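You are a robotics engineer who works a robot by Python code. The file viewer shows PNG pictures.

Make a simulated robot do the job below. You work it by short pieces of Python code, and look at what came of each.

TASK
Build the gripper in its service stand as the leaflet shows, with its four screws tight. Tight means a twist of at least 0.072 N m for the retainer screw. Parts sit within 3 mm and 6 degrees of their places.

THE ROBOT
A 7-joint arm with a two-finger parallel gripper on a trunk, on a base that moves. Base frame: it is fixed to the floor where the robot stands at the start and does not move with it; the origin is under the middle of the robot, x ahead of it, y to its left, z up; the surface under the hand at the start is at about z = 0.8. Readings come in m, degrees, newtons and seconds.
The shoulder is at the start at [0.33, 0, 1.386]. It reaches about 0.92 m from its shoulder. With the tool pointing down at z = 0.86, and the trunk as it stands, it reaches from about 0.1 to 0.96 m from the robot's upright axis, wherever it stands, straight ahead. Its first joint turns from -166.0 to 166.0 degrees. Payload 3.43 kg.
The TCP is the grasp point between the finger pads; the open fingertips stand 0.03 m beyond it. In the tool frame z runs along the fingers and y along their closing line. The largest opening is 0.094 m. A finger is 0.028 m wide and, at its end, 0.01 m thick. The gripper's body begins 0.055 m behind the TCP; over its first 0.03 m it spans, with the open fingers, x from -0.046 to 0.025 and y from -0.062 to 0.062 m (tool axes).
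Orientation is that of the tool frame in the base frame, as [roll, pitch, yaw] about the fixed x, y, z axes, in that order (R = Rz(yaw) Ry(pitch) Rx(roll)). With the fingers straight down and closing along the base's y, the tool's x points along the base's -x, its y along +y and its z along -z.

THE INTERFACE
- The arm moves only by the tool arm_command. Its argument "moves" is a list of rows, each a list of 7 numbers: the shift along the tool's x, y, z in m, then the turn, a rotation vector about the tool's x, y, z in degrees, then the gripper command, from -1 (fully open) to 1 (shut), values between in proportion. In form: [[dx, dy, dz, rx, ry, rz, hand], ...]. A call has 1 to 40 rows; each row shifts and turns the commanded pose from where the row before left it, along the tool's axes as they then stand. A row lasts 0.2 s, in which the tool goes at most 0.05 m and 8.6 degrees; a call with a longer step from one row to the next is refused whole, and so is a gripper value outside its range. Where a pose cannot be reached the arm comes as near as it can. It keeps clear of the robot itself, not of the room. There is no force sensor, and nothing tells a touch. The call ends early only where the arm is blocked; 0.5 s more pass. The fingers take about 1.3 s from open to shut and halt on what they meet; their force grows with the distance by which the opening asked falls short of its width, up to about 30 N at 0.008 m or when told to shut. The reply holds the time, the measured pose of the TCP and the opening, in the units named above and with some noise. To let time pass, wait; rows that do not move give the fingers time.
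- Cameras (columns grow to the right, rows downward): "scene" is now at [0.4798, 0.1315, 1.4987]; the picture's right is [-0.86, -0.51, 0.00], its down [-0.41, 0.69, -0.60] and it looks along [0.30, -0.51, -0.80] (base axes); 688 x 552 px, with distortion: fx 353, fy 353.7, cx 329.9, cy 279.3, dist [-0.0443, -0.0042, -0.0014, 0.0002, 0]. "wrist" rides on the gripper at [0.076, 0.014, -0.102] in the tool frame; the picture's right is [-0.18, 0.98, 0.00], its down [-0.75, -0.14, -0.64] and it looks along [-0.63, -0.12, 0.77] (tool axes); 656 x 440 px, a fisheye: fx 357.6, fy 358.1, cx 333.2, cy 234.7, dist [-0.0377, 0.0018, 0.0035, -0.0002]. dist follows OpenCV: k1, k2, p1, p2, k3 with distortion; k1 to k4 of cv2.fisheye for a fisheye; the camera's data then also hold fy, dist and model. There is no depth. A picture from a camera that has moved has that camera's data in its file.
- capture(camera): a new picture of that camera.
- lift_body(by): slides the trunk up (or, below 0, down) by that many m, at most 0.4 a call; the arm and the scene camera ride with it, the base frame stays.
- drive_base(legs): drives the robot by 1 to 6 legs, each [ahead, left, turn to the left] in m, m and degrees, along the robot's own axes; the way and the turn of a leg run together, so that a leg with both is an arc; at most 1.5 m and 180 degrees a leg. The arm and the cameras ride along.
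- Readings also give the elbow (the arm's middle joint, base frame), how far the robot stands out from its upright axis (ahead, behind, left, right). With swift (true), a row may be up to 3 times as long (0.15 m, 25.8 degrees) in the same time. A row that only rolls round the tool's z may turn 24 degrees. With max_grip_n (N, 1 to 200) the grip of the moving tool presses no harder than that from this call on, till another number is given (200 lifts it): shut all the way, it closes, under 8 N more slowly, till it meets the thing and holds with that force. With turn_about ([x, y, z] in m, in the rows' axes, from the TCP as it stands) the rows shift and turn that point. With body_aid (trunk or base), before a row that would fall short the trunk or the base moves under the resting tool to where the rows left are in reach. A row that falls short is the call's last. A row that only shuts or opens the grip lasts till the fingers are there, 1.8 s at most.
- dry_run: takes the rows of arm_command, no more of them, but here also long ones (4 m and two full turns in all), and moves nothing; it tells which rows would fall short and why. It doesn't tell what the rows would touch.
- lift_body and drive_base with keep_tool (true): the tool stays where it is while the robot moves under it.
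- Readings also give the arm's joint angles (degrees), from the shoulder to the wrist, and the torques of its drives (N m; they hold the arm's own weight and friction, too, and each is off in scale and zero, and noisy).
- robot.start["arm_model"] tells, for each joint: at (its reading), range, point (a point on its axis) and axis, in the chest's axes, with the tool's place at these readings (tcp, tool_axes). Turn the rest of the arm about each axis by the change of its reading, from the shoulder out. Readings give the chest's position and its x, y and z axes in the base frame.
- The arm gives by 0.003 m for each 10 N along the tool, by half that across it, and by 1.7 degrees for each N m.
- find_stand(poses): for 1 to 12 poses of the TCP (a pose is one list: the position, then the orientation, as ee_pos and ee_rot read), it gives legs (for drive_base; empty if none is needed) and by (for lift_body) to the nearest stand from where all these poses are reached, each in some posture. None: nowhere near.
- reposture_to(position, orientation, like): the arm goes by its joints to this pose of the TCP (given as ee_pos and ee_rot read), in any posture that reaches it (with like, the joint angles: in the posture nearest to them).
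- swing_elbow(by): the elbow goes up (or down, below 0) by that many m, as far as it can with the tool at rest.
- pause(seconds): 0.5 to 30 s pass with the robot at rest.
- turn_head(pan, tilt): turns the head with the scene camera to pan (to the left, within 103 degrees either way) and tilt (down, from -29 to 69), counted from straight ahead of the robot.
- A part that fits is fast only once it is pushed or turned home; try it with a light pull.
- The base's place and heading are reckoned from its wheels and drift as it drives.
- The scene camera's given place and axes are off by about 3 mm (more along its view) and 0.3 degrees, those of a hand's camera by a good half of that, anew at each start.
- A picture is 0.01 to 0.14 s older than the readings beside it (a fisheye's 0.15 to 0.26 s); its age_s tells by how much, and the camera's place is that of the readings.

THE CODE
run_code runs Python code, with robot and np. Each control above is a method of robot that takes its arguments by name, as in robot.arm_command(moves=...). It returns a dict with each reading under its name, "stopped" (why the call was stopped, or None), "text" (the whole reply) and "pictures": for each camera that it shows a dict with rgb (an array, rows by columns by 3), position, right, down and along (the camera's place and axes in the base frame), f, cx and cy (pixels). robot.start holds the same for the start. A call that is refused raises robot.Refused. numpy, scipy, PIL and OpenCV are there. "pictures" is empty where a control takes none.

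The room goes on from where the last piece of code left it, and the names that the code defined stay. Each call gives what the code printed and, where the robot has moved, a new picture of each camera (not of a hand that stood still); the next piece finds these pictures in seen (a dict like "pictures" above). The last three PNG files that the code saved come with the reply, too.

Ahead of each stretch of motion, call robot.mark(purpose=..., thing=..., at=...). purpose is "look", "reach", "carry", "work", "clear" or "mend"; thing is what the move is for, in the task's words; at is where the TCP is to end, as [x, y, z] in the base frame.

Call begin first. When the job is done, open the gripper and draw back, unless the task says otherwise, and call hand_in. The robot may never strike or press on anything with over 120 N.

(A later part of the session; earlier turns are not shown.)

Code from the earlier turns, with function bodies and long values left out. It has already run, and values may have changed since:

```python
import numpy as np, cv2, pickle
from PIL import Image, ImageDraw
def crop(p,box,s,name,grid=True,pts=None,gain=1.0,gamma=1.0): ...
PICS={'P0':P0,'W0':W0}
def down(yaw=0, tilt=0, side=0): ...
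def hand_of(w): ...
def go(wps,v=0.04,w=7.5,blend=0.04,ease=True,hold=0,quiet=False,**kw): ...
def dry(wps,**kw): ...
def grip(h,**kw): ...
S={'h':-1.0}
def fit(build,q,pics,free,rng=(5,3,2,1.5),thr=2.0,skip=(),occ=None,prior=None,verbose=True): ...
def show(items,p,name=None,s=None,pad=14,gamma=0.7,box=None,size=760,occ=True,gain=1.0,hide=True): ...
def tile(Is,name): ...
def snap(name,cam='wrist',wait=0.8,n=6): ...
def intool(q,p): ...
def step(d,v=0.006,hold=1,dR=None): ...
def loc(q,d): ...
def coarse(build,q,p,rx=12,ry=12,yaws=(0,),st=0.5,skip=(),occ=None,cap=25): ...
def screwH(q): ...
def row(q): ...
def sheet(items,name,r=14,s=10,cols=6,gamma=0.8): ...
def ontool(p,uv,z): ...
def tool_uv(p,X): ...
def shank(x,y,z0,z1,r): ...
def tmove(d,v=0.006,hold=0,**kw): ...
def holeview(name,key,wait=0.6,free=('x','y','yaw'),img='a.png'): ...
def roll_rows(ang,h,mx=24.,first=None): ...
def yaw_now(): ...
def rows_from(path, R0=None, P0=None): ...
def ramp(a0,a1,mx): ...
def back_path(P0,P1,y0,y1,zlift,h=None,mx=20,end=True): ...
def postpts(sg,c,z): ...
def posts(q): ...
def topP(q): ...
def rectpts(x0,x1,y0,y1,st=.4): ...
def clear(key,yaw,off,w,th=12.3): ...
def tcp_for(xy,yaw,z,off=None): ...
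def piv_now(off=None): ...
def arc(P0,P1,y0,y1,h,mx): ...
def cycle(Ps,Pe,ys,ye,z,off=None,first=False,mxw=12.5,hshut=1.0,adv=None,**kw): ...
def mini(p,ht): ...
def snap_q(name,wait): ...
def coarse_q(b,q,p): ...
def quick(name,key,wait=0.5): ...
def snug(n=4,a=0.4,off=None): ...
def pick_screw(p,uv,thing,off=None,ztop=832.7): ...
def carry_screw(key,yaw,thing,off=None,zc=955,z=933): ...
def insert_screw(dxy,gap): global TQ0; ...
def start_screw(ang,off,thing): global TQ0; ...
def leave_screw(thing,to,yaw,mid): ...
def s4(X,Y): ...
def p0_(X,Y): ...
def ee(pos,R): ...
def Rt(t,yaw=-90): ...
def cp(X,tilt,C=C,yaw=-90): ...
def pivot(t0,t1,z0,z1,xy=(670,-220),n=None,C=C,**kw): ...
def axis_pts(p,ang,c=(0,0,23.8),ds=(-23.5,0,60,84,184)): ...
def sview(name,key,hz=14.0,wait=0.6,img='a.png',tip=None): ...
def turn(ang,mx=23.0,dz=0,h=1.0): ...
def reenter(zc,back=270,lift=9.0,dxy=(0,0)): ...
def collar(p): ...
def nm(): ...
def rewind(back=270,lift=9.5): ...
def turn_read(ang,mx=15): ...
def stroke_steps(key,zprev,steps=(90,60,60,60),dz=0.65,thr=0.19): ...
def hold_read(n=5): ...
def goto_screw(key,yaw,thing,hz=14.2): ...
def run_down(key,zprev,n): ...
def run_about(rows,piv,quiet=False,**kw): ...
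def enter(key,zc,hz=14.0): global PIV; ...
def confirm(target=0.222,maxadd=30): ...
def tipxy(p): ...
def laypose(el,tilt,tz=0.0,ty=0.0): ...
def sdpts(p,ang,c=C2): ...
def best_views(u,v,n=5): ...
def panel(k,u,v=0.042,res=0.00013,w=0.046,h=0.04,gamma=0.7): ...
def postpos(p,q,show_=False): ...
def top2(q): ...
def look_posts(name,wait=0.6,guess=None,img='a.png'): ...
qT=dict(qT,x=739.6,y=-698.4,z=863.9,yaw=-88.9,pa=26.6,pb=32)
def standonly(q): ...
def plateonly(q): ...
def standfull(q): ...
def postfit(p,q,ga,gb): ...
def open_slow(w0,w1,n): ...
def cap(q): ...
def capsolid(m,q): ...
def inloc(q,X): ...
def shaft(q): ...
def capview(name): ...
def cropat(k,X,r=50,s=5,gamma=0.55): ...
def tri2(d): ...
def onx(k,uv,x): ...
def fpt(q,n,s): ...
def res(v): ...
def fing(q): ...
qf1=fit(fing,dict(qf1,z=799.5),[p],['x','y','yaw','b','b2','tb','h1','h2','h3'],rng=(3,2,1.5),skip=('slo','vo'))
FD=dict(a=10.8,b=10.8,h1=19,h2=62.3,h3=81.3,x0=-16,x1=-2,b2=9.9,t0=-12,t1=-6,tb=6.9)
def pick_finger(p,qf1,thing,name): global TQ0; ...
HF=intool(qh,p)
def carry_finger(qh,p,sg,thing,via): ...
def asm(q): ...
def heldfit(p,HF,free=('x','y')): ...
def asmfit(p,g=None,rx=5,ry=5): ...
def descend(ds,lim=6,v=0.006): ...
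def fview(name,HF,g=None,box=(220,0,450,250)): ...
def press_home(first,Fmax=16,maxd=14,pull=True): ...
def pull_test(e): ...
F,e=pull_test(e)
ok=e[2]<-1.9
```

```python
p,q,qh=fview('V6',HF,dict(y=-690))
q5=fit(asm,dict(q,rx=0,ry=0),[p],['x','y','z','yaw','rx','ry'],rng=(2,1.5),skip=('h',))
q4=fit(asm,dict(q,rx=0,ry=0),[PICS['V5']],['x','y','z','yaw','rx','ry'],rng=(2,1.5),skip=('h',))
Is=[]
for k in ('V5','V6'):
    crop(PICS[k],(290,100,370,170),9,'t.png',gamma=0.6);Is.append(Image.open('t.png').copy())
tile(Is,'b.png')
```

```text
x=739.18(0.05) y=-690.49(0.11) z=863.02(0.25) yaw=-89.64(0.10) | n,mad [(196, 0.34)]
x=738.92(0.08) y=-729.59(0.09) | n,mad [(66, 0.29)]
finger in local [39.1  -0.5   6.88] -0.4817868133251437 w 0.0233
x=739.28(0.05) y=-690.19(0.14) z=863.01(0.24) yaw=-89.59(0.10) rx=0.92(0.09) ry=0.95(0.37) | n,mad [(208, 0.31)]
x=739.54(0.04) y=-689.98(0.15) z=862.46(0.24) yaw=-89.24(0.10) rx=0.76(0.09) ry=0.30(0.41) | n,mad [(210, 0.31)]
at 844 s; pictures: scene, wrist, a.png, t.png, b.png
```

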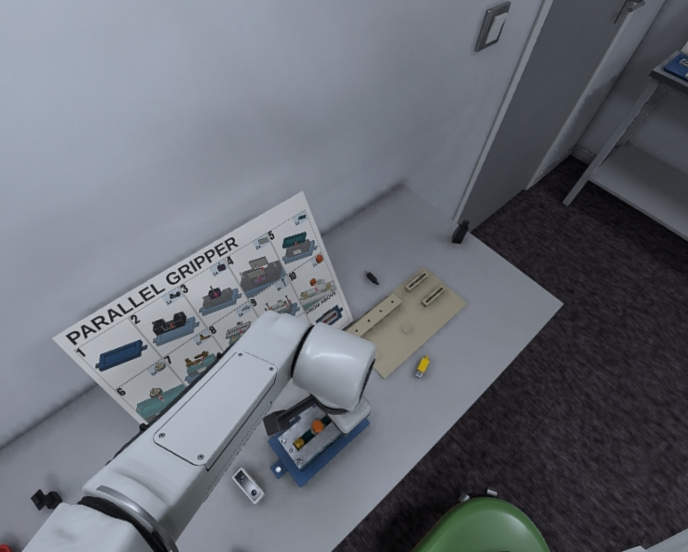

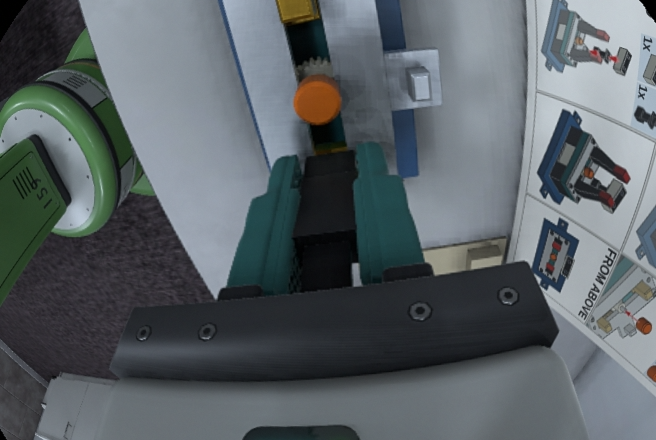

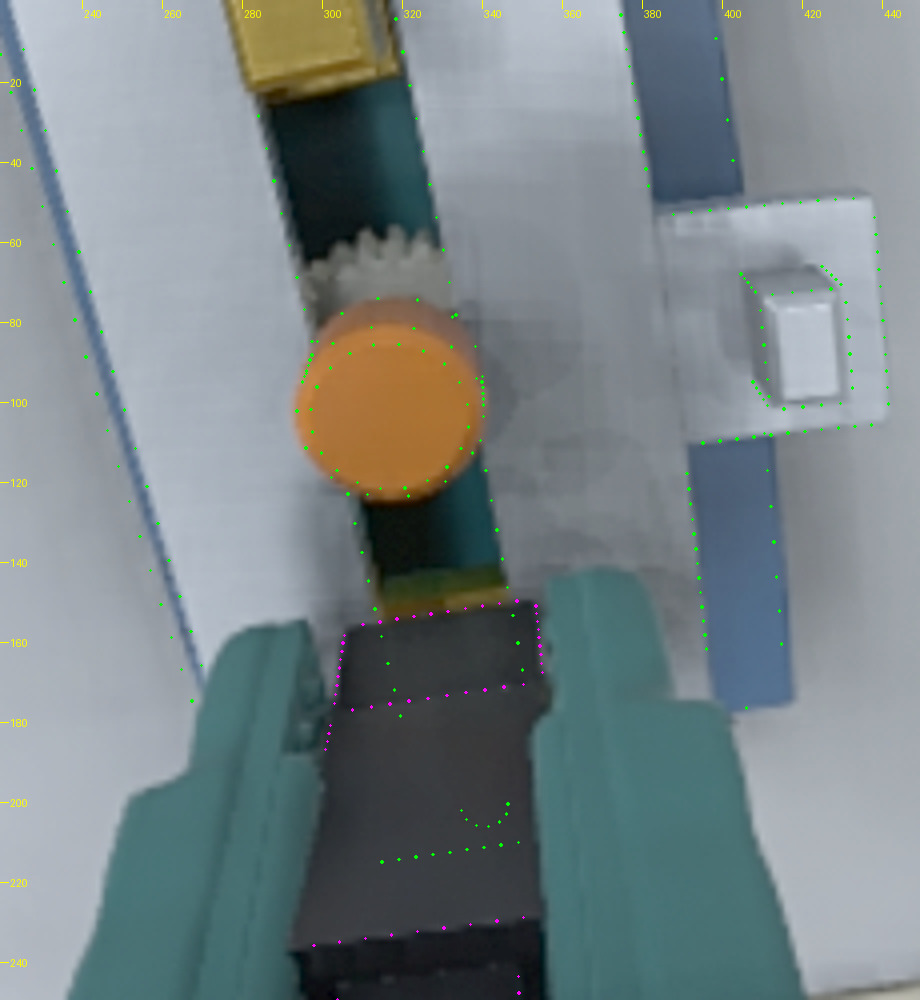

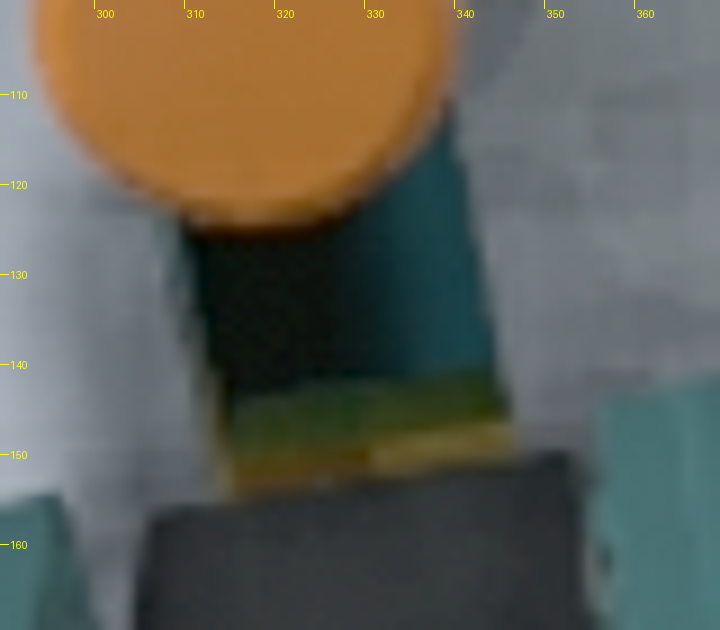

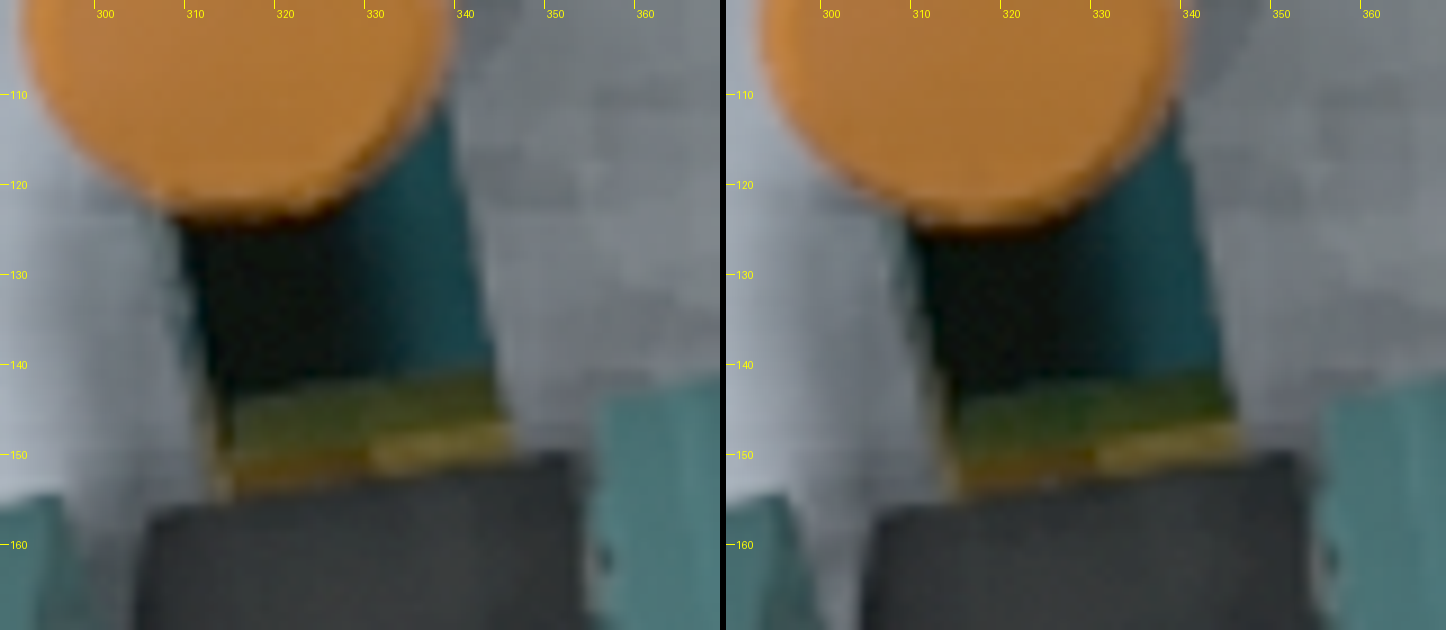

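```python
step([0.2,-0.7,-3.2],v=0.005,hold=0)
robot.mark(purpose='clear',thing='first black finger',at=(S['p']+[0,-0.05,0.05]).tolist())
grip(hand_of(0.044))
p0=S['p'].copy()
go([(p0+[0,-0.002,0.032],None)],v=0.02,quiet=True)
p=snap_q('V7',0.5);q=asmfit(p,dict(y=-690),3,3)
X=loc(q,[39.8,-0.4,6.5]);qh=fit(fing,dict(qf1,x=X[0],y=X[1],z=X[2],yaw=q['yaw'],rx=0,ry=0),[p],['x','y','yaw'],rng=(3,2,1.5),skip=('slo','vo'))
print(inloc(q,[qh['x'],qh['y'],qh['z']]).round(2))
show([(asm,q),(fing,qh)],p,'a.png',size=1000,box=(220,0,450,250),occ=False,gamma=0.6)
qf2=dict(FD,x=872.5,y=-1231.7,z=799.5,yaw=-53)
qf2=fit(fing,qf2,[PICS['T8s'],PICS['M0s']],['x','y','yaw'],rng=(2,1.5))
X=loc(qf2,[-2,0,90])/1000+[0.002,-0.004,0];print(X)
p0=S['p'].copy()
wp=[(p0+[0.003,-0.04,0.035],None,None),((0.80,-1.02,0.975),down(-70),None),(X+[0,0.004,0.06],down(-53),None),(X,down(-53),None)]
dry(wp,v=0.045,w=8.4,blend=0.03)
```

```text
cmd [ 737.2 -727.9  907.2] ee-cmd [2.9 0.8 1.6] w 0.0233 F [0.4 2.6 2. ] M [-0.67  0.26 -0.03]
t 845.5 pos [0.7403, -0.7269, 0.9082] rot [-179.9, -0.3, 90.7] w 0.0434 err mm [3.1 1.  1. ] deg [0.3 0.1 0.1] stop None
   q [-67.2, 79.7, 132.3, 118.1, -57.2, -60.1, 26.1] tq [-0.24, 14.26, -6.87, 4.29, -0.89, 0.01, 0.1]
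x=738.99(0.05) y=-690.08(0.13) z=862.17(0.29) yaw=-89.55(0.12) | n,mad [(200, 0.29)]
x=738.29(0.13) y=-729.69(0.08) yaw=-91.54(0.59) | n,mad [(150, 0.4)]
[39.6  -1.01  6.5 ]
x=872.39(0.17) y=-1230.34(0.32) yaw=-51.84(0.81) | n,mad [(178, 0.13), (177, 0.13)]
[ 0.87315524 -1.23276911  0.8895    ]
15 every row is in reach
at 847 s; pictures: scene, wrist, a.png
```

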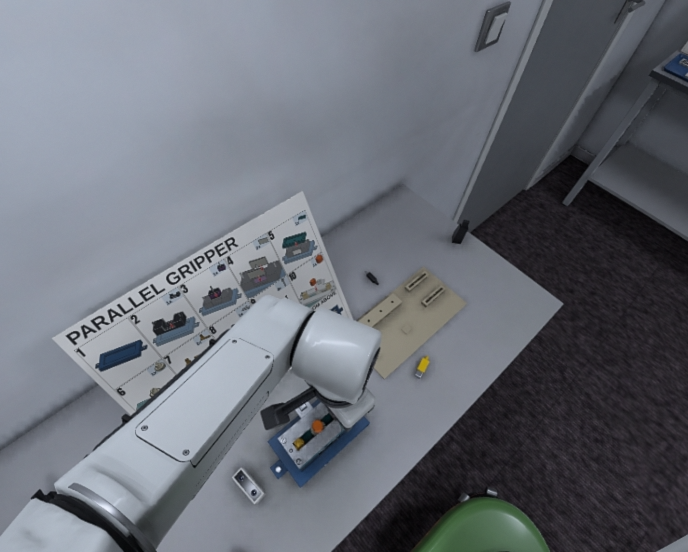

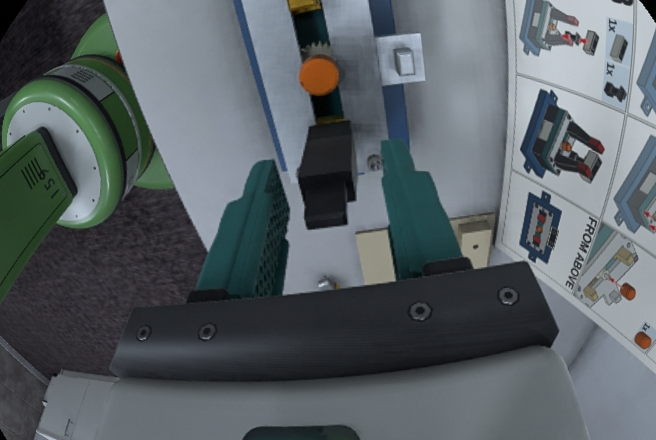

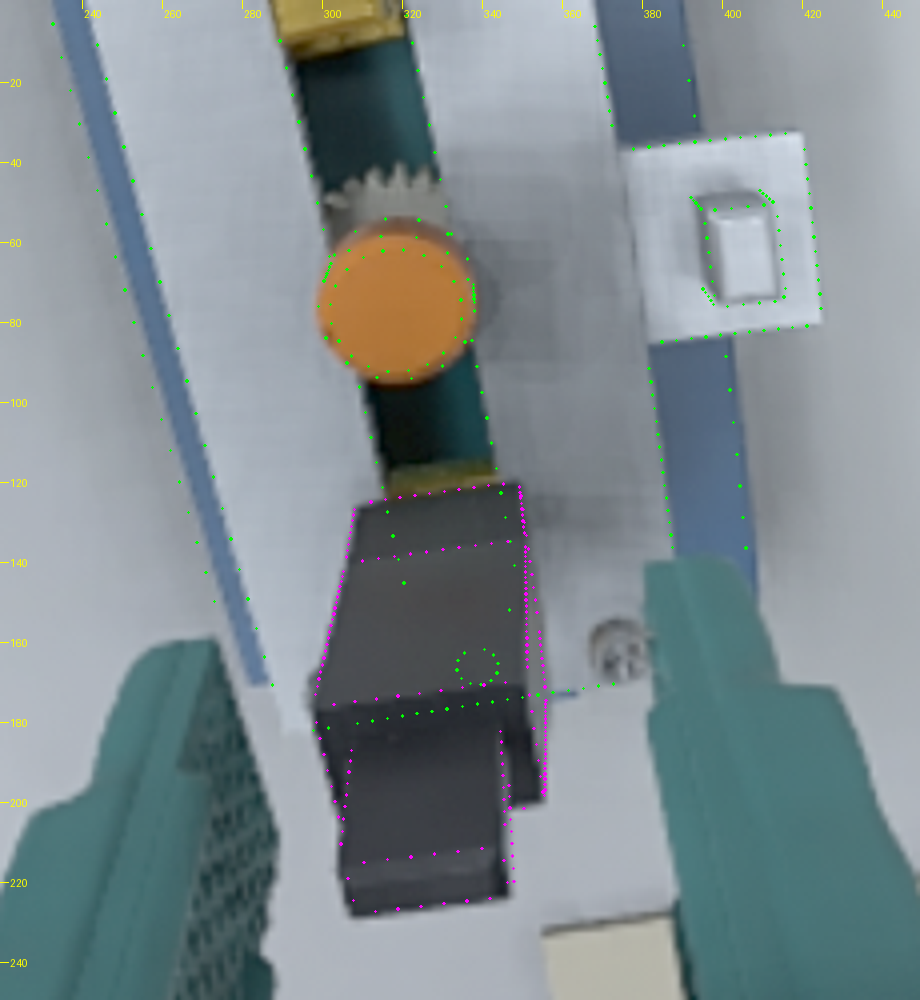

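```python
robot.mark(purpose='reach',thing='second black finger',at=[X[0],X[1],0.84])
go(wp,v=0.045,w=8.4,blend=0.03)
p=snap('W1b',wait=0.6)
qf2=coarse(fing,qf2,p,6,6,yaws=(-3,0,3),skip=('slo','vo'))
qf2=fit(fing,qf2,[p],['x','y','yaw'],rng=(3,2,1.5),skip=('slo','vo'))
show([(fing,qf2)],p,'a.png',size=1000,pad=25,occ=False,gamma=0.5)
print(S['last']['elbow'])
```

```text
t 850.4 pos [0.8762, -1.2333, 0.8846] rot [-180.0, 0.0, 126.9] w 0.0434 err mm [ 3.  -0.5 -4.9] deg [-0.   0.  -0.1] stop None
   q [21.3, 60.0, 82.6, 42.5, -64.0, -73.0, -12.1] tq [-0.37, 22.17, -6.51, 4.8, -0.87, 0.05, 0.04]
W1b tool [  875.3 -1232.9   884.8] [ 1.7992e+02 -9.0000e-02  1.2689e+02] w 0.0434 | -cmd [ 2.2 -0.2 -4.7] [ 0.12 -0.01 -0.11] cam-ee [-1.8  0.9  1.2] fk-tool [-0.8  0.   1.2]
coarse 3.2 {'x': 873.4, 'y': -1233.3, 'yaw': -51.8}
x=873.35(0.08) y=-1232.91(0.08) yaw=-50.77(0.48) | n,mad [(151, 0.2)]
[0.7741, -0.9373, 1.2041]
at 851 s; pictures: scene, wrist, a.png
```

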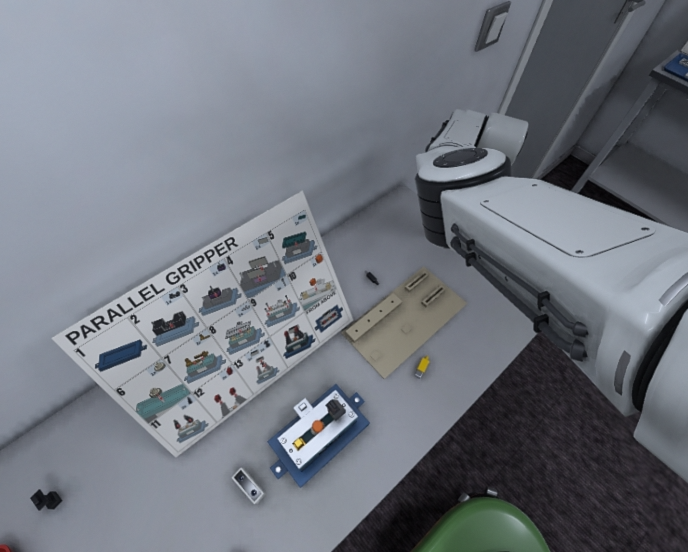

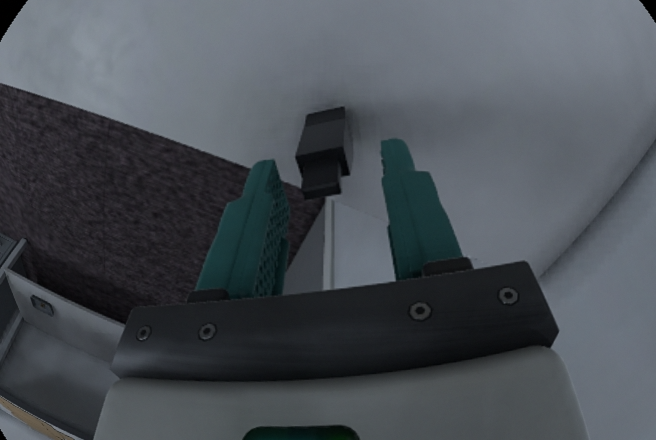

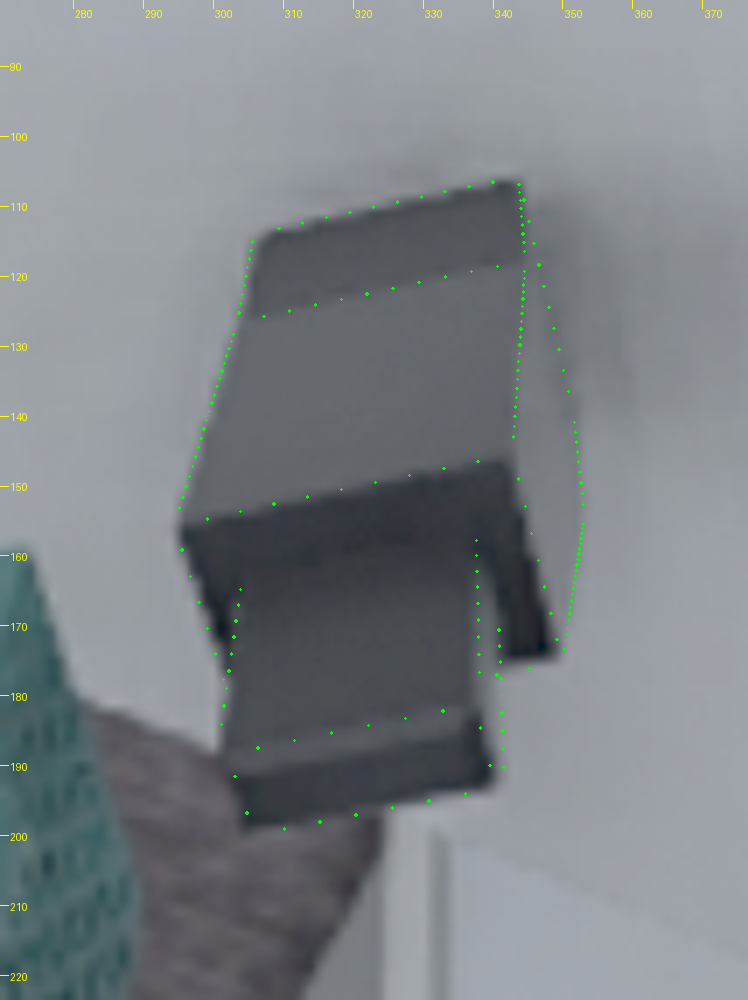

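```python
p,qh=pick_finger(p,qf2,'second black finger','W2b')
HF=intool(qh,p);print(HF[0])
```

```text
t 853.4 pos [0.8727, -1.2323, 0.8418] rot [-180.0, -0.3, 129.4] w 0.0238 err mm [ 2.8 -1.1 -1.9] deg [0.35 0.18 0.06] stop None
   q [26.3, 57.0, 79.8, 32.0, -63.5, -67.7, -9.3] tq [-0.19, 22.22, -5.55, 4.18, -0.86, -0.03, 0.06]
W2b tool [  872.4 -1232.7   842.3] [-179.94   -0.29  129.4 ] w 0.0238 | -cmd [ 2.5 -1.5 -1.4] [0.3  0.23 0.06] cam-ee [-0.5 -0.5  1. ] fk-tool [-0.1  0.6  0.4]
x=873.51(0.12) y=-1234.40(0.11) yaw=-51.71(0.84) | n,mad [(95, 0.34)]
in tool [-2.23 -0.22 42.77] yaw rel -1.10690906149798
[-2.22580322 -0.22244327 42.77298881]
at 854 s; pictures: scene, wrist, a.png
```

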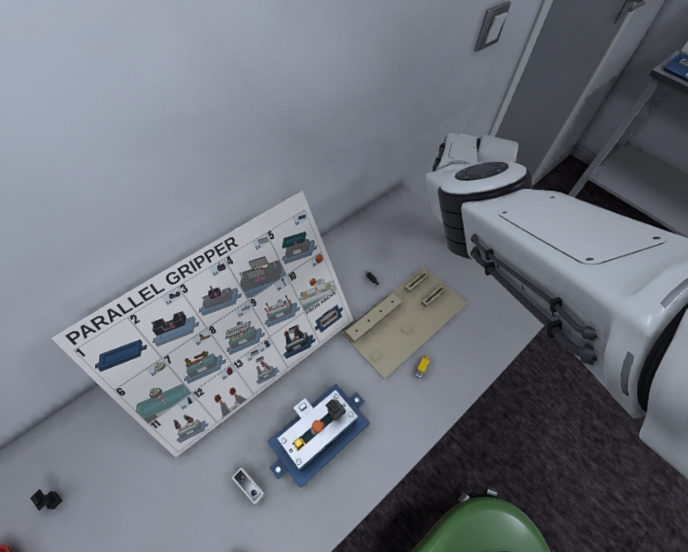

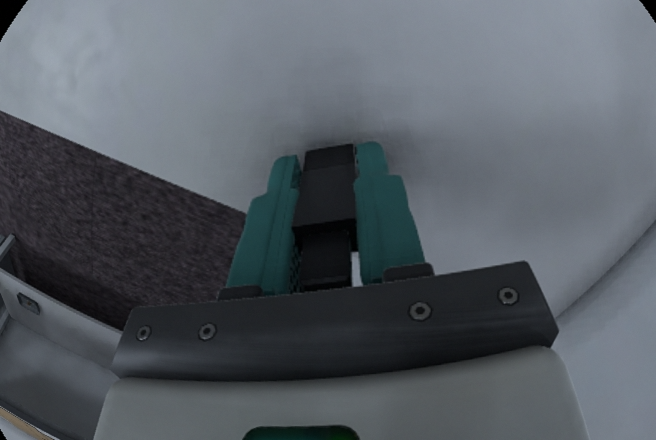

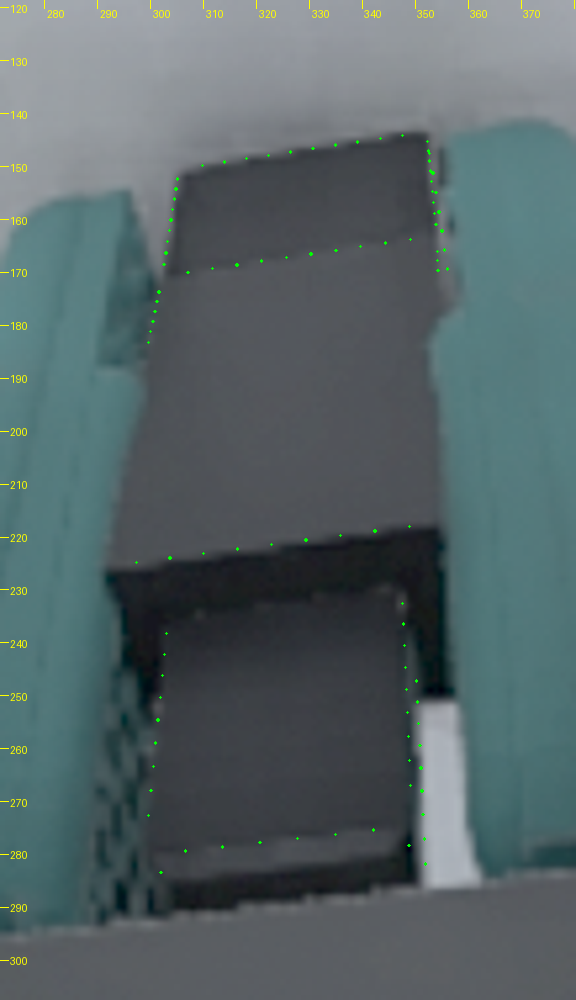

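```python
qT.update(x=739.0,y=-691.3,z=863.0,yaw=-89.45)
X=loc(qT,[-40.2,-0.3,29.5]);Rt=down(90.55);pt=(X-Rt@HF[0])/1000+np.array([-0.0022,0.0005,0.001])
p0=S['p'].copy()
wp=[(p0+[-0.002,0.003,0.06],None),((0.83,-1.10,0.985),down(-15)),((0.755,-0.84,1.025),down(55)),((pt[0],-0.675,1.025),Rt),(pt+[0,0.002,0.055],Rt),(pt,Rt)]
dry(wp,v=0.04,w=8.4,blend=0.025)
robot.mark(purpose='carry',thing='second black finger',at=(pt-[0,0,0.023]).tolist())
go(wp,v=0.04,w=8.4,blend=0.025)
qT.update(fb=39.8)
p=snap('W3b',wait=0.6)
q=asmfit(p);qh=heldfit(p,HF)
print('finger in local',inloc(q,[qh['x'],qh['y'],qh['z']]).round(2),qh['yaw']-q['yaw'])
qP=dict(q,ya=-0.1,yb=-0.55,ps=6,ph=21.85,ch=.6)
show([(asm,q),(fing,qh),(posts,qP)],p,'a.png',size=1300,box=(200,0,430,250),occ=False,gamma=0.6)
```

```text
22 every row is in reach
t 858.7 pos [0.7385, -0.6527, 0.9337] rot [179.9, 0.3, -89.5] w 0.0238 err mm [ 2.6  0.1 -2.6] deg [ 0.3   0.1  -0.05] stop None
   q [-98.8, 61.0, 114.8, 118.8, -52.7, -85.1, -117.9] tq [-0.5, 12.02, -8.02, 6.23, -1.05, 0.01, 0.11]
W3b tool [ 739.6 -652.5  933.7] [179.95   0.24 -89.54] w 0.0238 | -cmd [ 3.7  0.3 -2.6] [ 0.24  0.05 -0.09] cam-ee [ 1.9  0.3 -0.3] fk-tool [-2.1 -0.4  1. ]
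x=741.10(0.06) y=-691.05(0.10) z=861.35(0.31) yaw=-89.60(0.10) | n,mad [(221, 0.29)]
x=739.73(0.06) y=-650.23(0.10) | n,mad [(94, 0.32)]
finger in local [-40.83  -1.09  29.54] 178.95024815736713
at 859 s; pictures: scene, wrist, a.png
```

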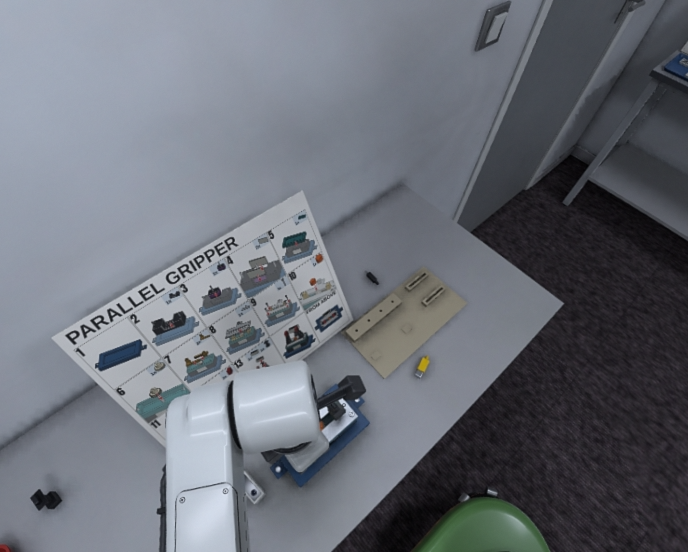

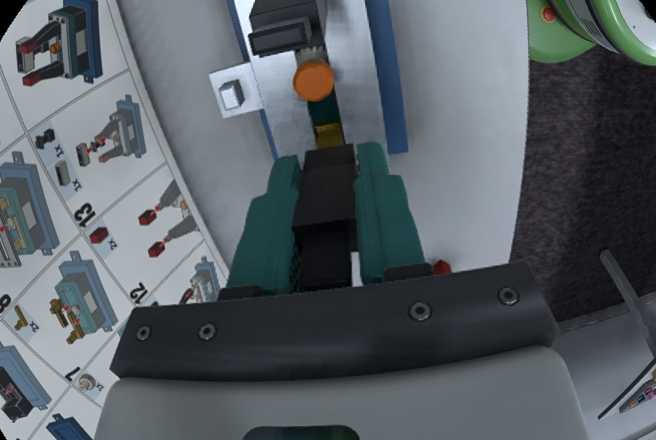

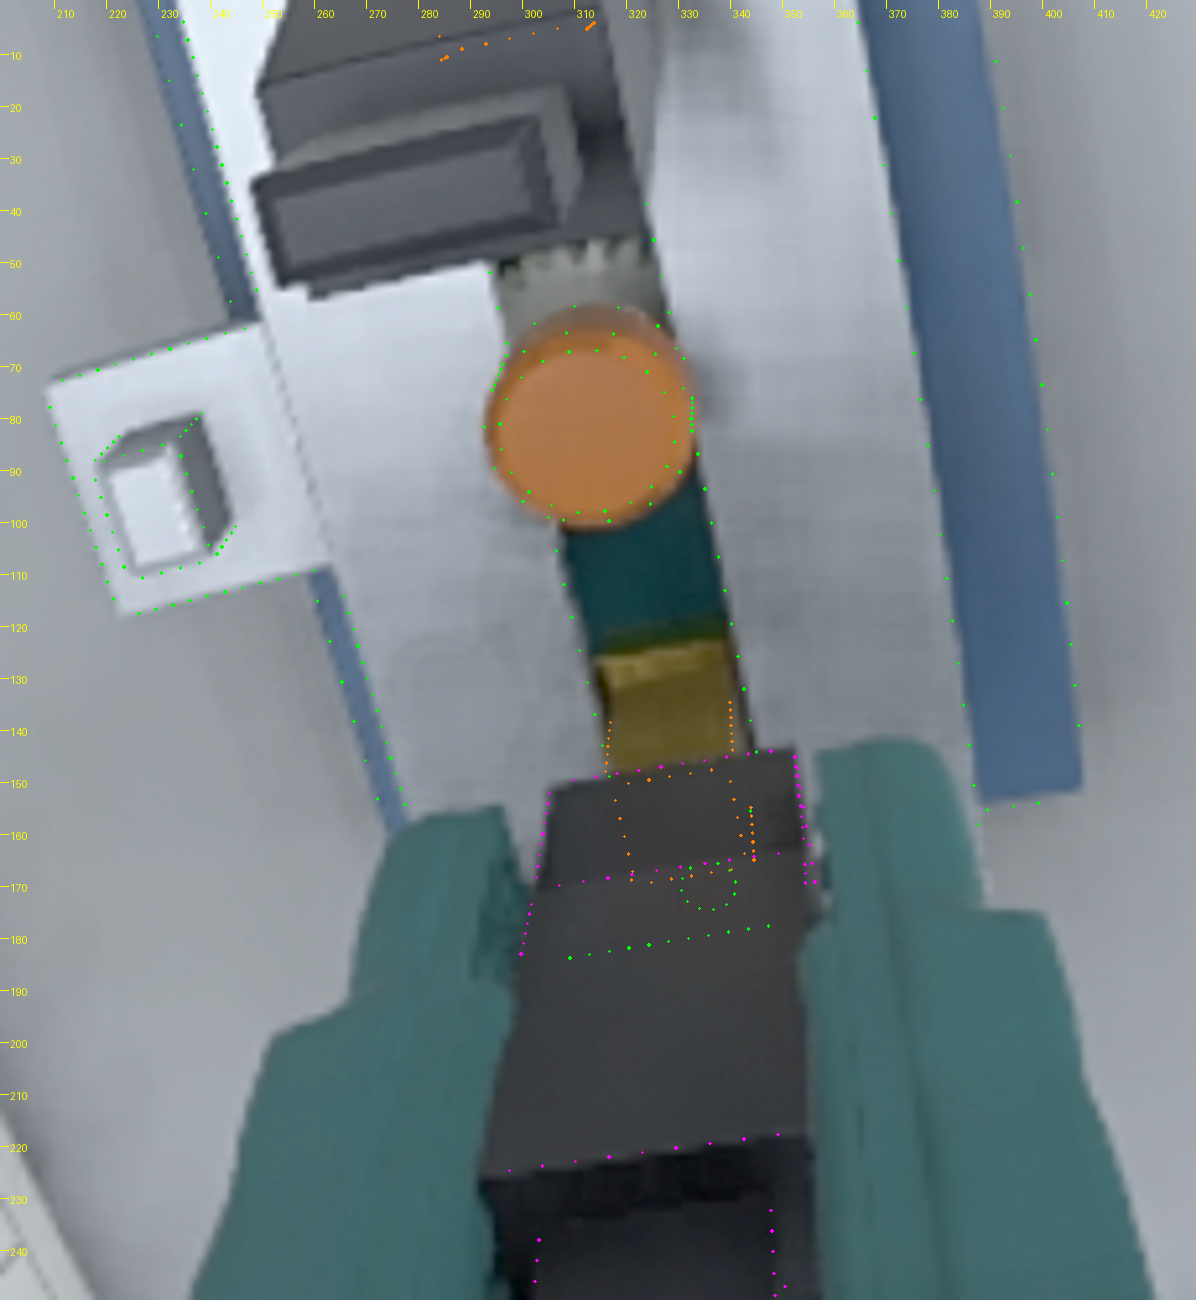

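```python
robot.mark(purpose='work',thing='second black finger',at=(S['p']-[0,0,0.023]).tolist())
step([0.9,-0.8,-4.5],v=0.006,hold=0)
TQ0=np.array(S['last']['joint torques'])
hit=descend((5,8))
p,q,qh=fview('W4b',HF,dict(x=740,y=-691),box=(200,0,430,250))
```

```text
cmd [ 736.8 -653.6  931.8] ee-cmd [ 3.3  0.  -3.9] w 0.0238 F [-1.7  4.6 -2.5] M [-0.95 -0.26 -0.04]
cmd [ 736.8 -653.6  926.8] ee-cmd [ 2.8 -0.3 -1.4] w 0.0238 F [ 0.  -0.8  0.8] M [ 0.2  -0.05  0.05]
cmd [ 736.8 -653.6  918.8] ee-cmd [ 1.8  0.4 -1.7] w 0.0238 F [ 0.5 -0.6  0.4] M [0.23 0.05 0.05]
x=740.09(0.06) y=-690.33(0.10) z=863.32(0.29) yaw=-89.74(0.10) | n,mad [(199, 0.36)]
x=740.30(0.06) y=-650.35(0.09) | n,mad [(88, 0.3)]
finger in local [-39.98   0.39  11.24] 179.02699613366352 w 0.0238
at 862 s; pictures: scene, wrist, a.png
```

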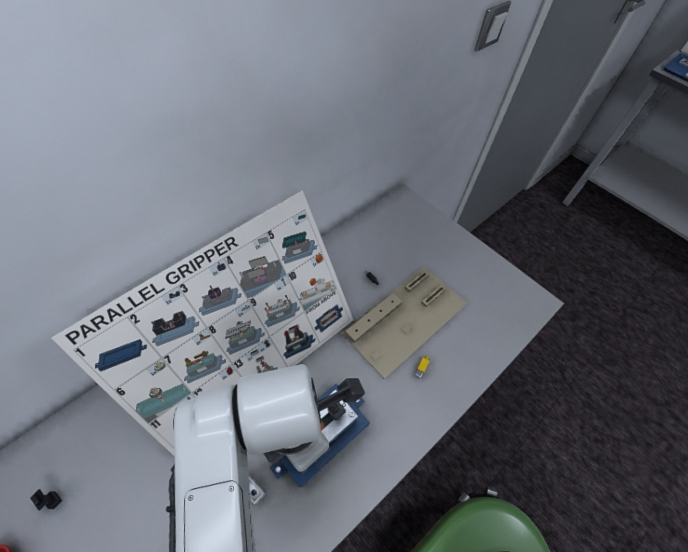

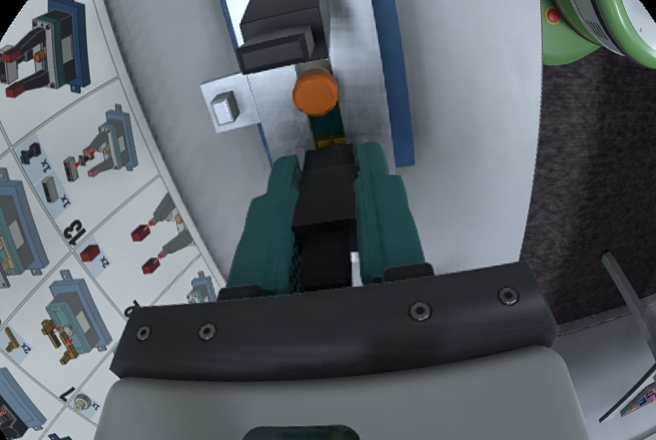

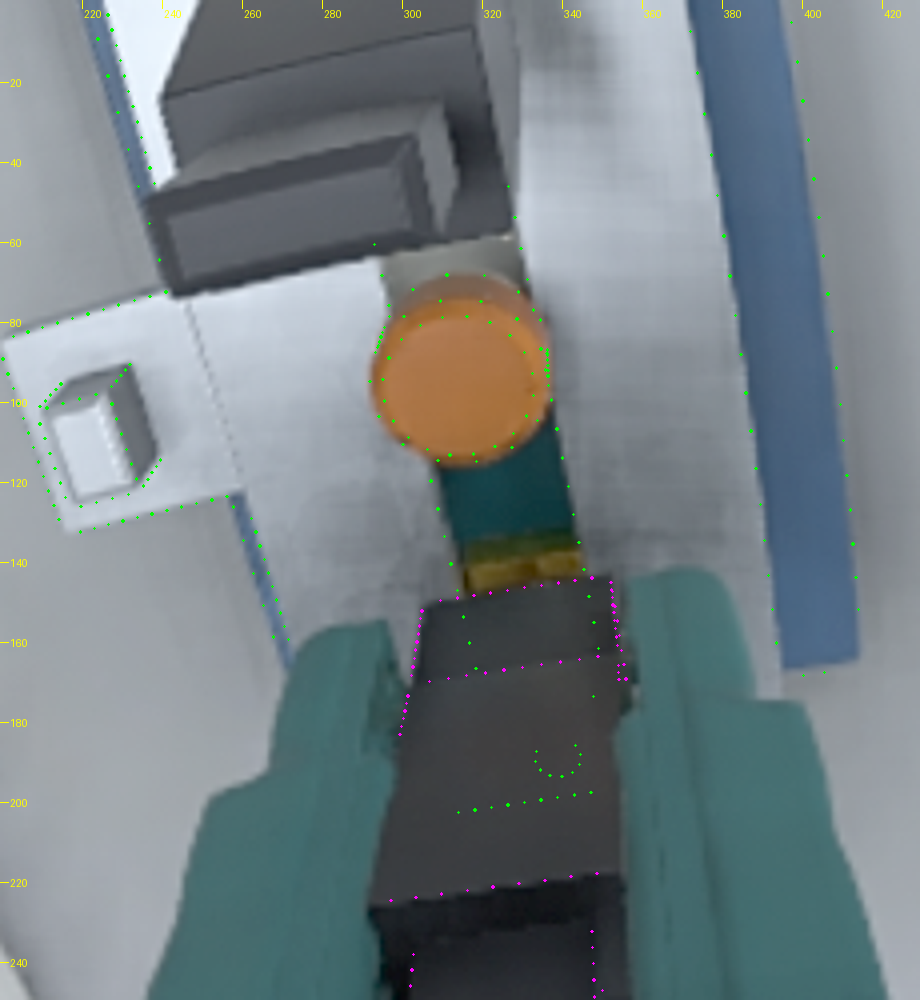

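```python
F,e=press_home(4.8,Fmax=16)
p,q,qh=fview('W5b',HF,dict(x=740,y=-691),box=(200,0,430,250))
F,e=step([0,0,e[2]+1.6+2.0],v=0.008,hold=1)
p,q,qh=fview('W6b',HF,dict(x=740,y=-691),box=(200,0,430,250))
Is=[]
for k in ('W5b','W6b'):
    crop(PICS[k],(290,100,370,170),9,'t.png',gamma=0.6);Is.append(Image.open('t.png').copy())
tile(Is,'b.png')
```

```text
cmd [ 736.8 -653.6  914. ] ee-cmd [ 1.3 -2.1 -1.9] w 0.0238 F [ 3.2  0.3 -0.6] M [-0.01  0.62 -0.03]
cmd [ 736.8 -653.6  911.5] ee-cmd [ 1.5 -1.   0. ] w 0.0238 F [ 1.  -0.5  3.5] M [0.19 0.2  0.06]
cmd [ 736.8 -653.6  909. ] ee-cmd [ 1.6 -0.8  2.6] w 0.0238 F [-1.9  0.4 10.9] M [-0.04 -0.38  0.05]
cmd [ 736.8 -653.6  907.5] ee-cmd [ 1.7 -0.8  4.1] w 0.0238 F [-2.2  0.5 12.7] M [-0.16 -0.38  0.  ]
cmd [ 736.8 -653.6  906. ] ee-cmd [ 1.7 -0.8  5.5] w 0.0238 F [-1.4  0.7 17.8] M [-0.16 -0.09 -0.03]
x=740.13(0.07) y=-691.27(0.11) z=862.88(0.27) yaw=-89.79(0.13) | n,mad [(188, 0.43)]
x=740.02(0.06) y=-652.08(0.11) | n,mad [(92, 0.31)]
finger in local [-39.2    0.04   6.13] 179.01270216669042 w 0.0238
cmd [ 736.8 -653.6  915.1] ee-cmd [ 2.5 -2.3 -2.9] w 0.0238 F [ 1.  -0.8 -6.4] M [-0.19  0.08 -0.03]
x=741.25(0.07) y=-692.33(0.12) z=862.83(0.32) yaw=-89.73(0.11) | n,mad [(192, 0.4)]
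x=741.15(0.06) y=-652.95(0.10) | n,mad [(92, 0.27)]
finger in local [-39.38   0.08   7.18] 179.01776326123013 w 0.0238
at 866 s; pictures: scene, wrist, a.png, t.png, b.png
```

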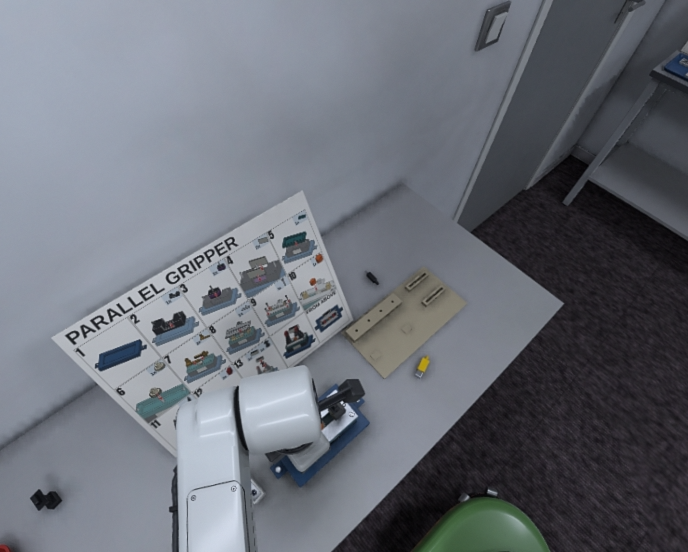

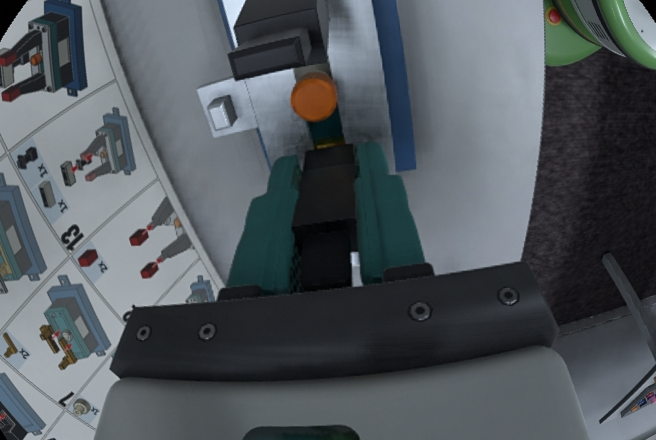

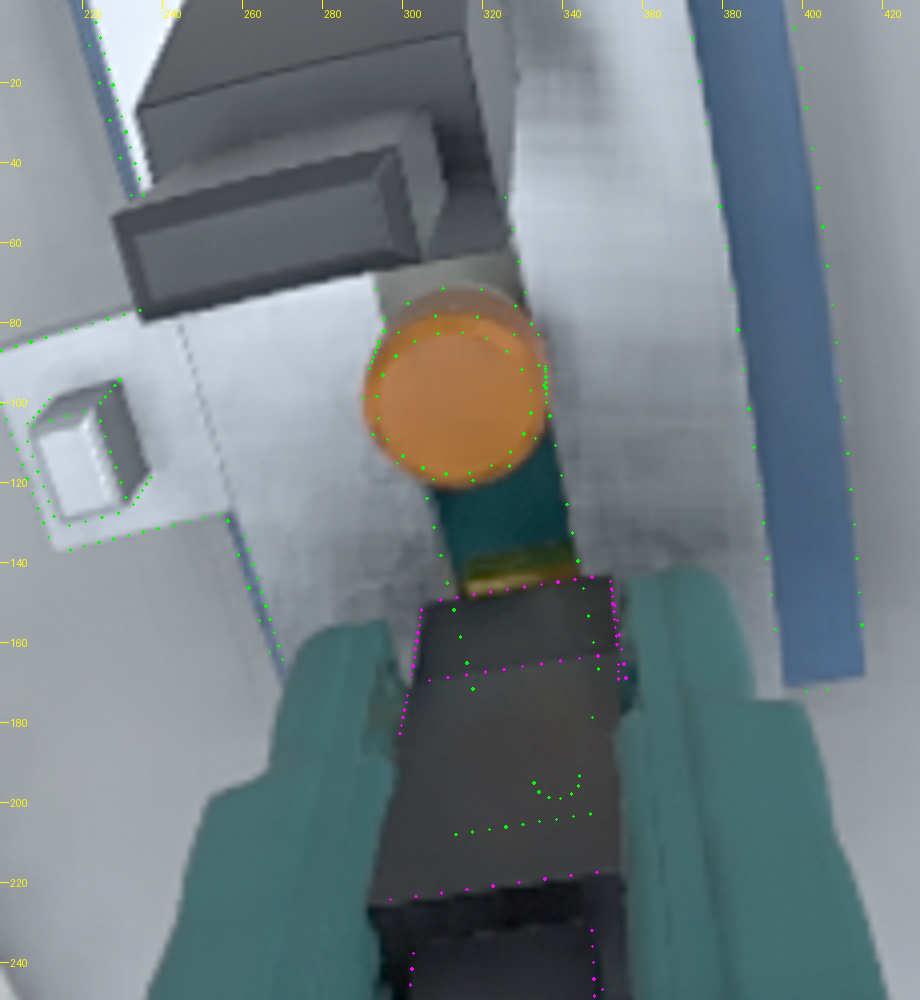

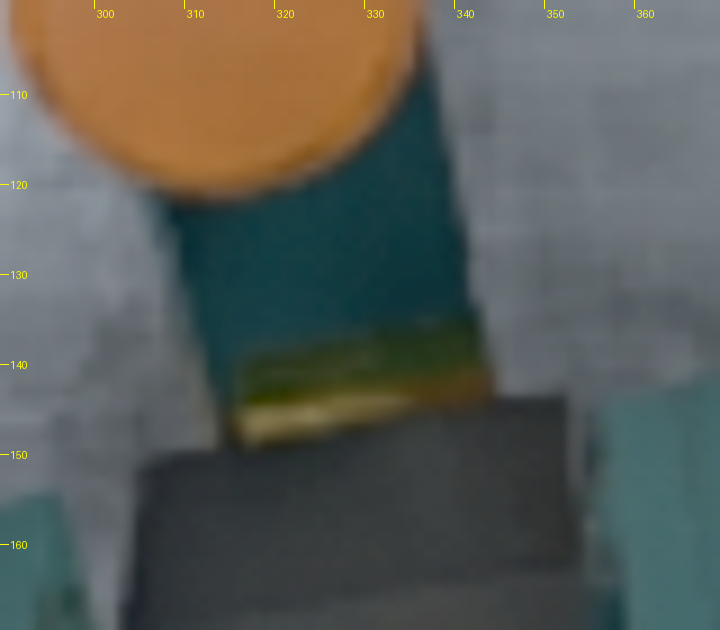

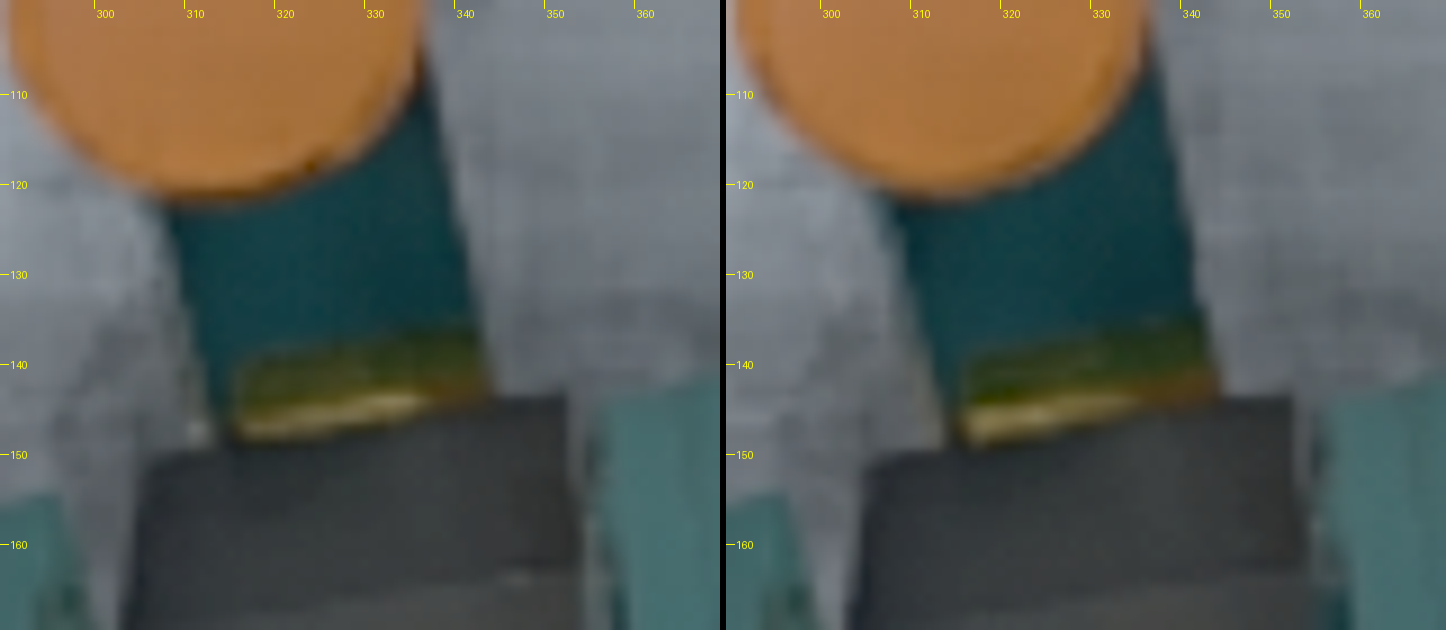

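```python
step([0,0.9,-2.8],v=0.005,hold=0)
robot.mark(purpose='clear',thing='second black finger',at=(S['p']+[0,0.02,0.085]).tolist())
grip(hand_of(0.044))
p0=S['p'].copy()
go([(p0+[0,0.001,0.04],None),(p0+[0,0.012,0.088],None)],v=0.03,quiet=True)
robot.mark(purpose='look',thing='red pads',at=S['p'].tolist())
r=robot.turn_head(pan=12,tilt=62);S['last']=r
p=snap_q('W7b',0.5);q=asmfit(p,dict(x=740,y=-691),3,3)
for sg in(-1,1):
    X=loc(q,[sg*39.8,-0.2,6.5]);qh=fit(fing,dict(qf1,x=X[0],y=X[1],z=X[2],yaw=q['yaw']+(0 if sg>0 else 180),rx=0,ry=0),[p],['x','y','yaw'],rng=(3,2,1.5),skip=('slo','vo'))
    print(inloc(q,[qh['x'],qh['y'],qh['z']]).round(2))
    if sg<0: qh0=qh
show([(asm,q),(fing,qh),(fing,qh0)],p,'a.png',size=1000,box=(220,0,420,200),occ=False,gamma=0.6)
ps_=snap('W7s',cam='scene',wait=0)
Image.fromarray(ps_['rgb']).resize((1376,1104),Image.LANCZOS).save('b.png')
```

```text
cmd [ 736.8 -652.7  912.3] ee-cmd [ 2.7 -0.4 -0.4] w 0.0238 F [-0.7  1.1  0.9] M [-0.17 -0.24  0.  ]
t 867.7 pos [0.7385, -0.6545, 0.9105] rot [180.0, 0.1, -89.6] w 0.0434 err mm [ 1.7 -1.8 -1.8] deg [ 0.1   0.   -0.15] stop None
   q [-99.0, 59.3, 116.7, 116.1, -50.6, -83.1, -116.7] tq [0.28, 11.46, -7.79, 6.31, -0.99, -0.06, 0.06]
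x=740.54(0.09) y=-691.32(0.13) z=862.65(0.45) yaw=-89.71(0.13) | n,mad [(244, 0.28)]
x=740.36(0.12) y=-651.35(0.09) yaw=89.70(0.56) | n,mad [(145, 0.22)]
[-3.997e+01  2.000e-02  6.500e+00]
x=740.85(0.75) y=-730.91(0.17) yaw=-87.65(2.69) | n,mad [(8, 0.07)]
[39.59  0.11  6.5 ]
at 871 s; pictures: scene, wrist, a.png, b.png
```

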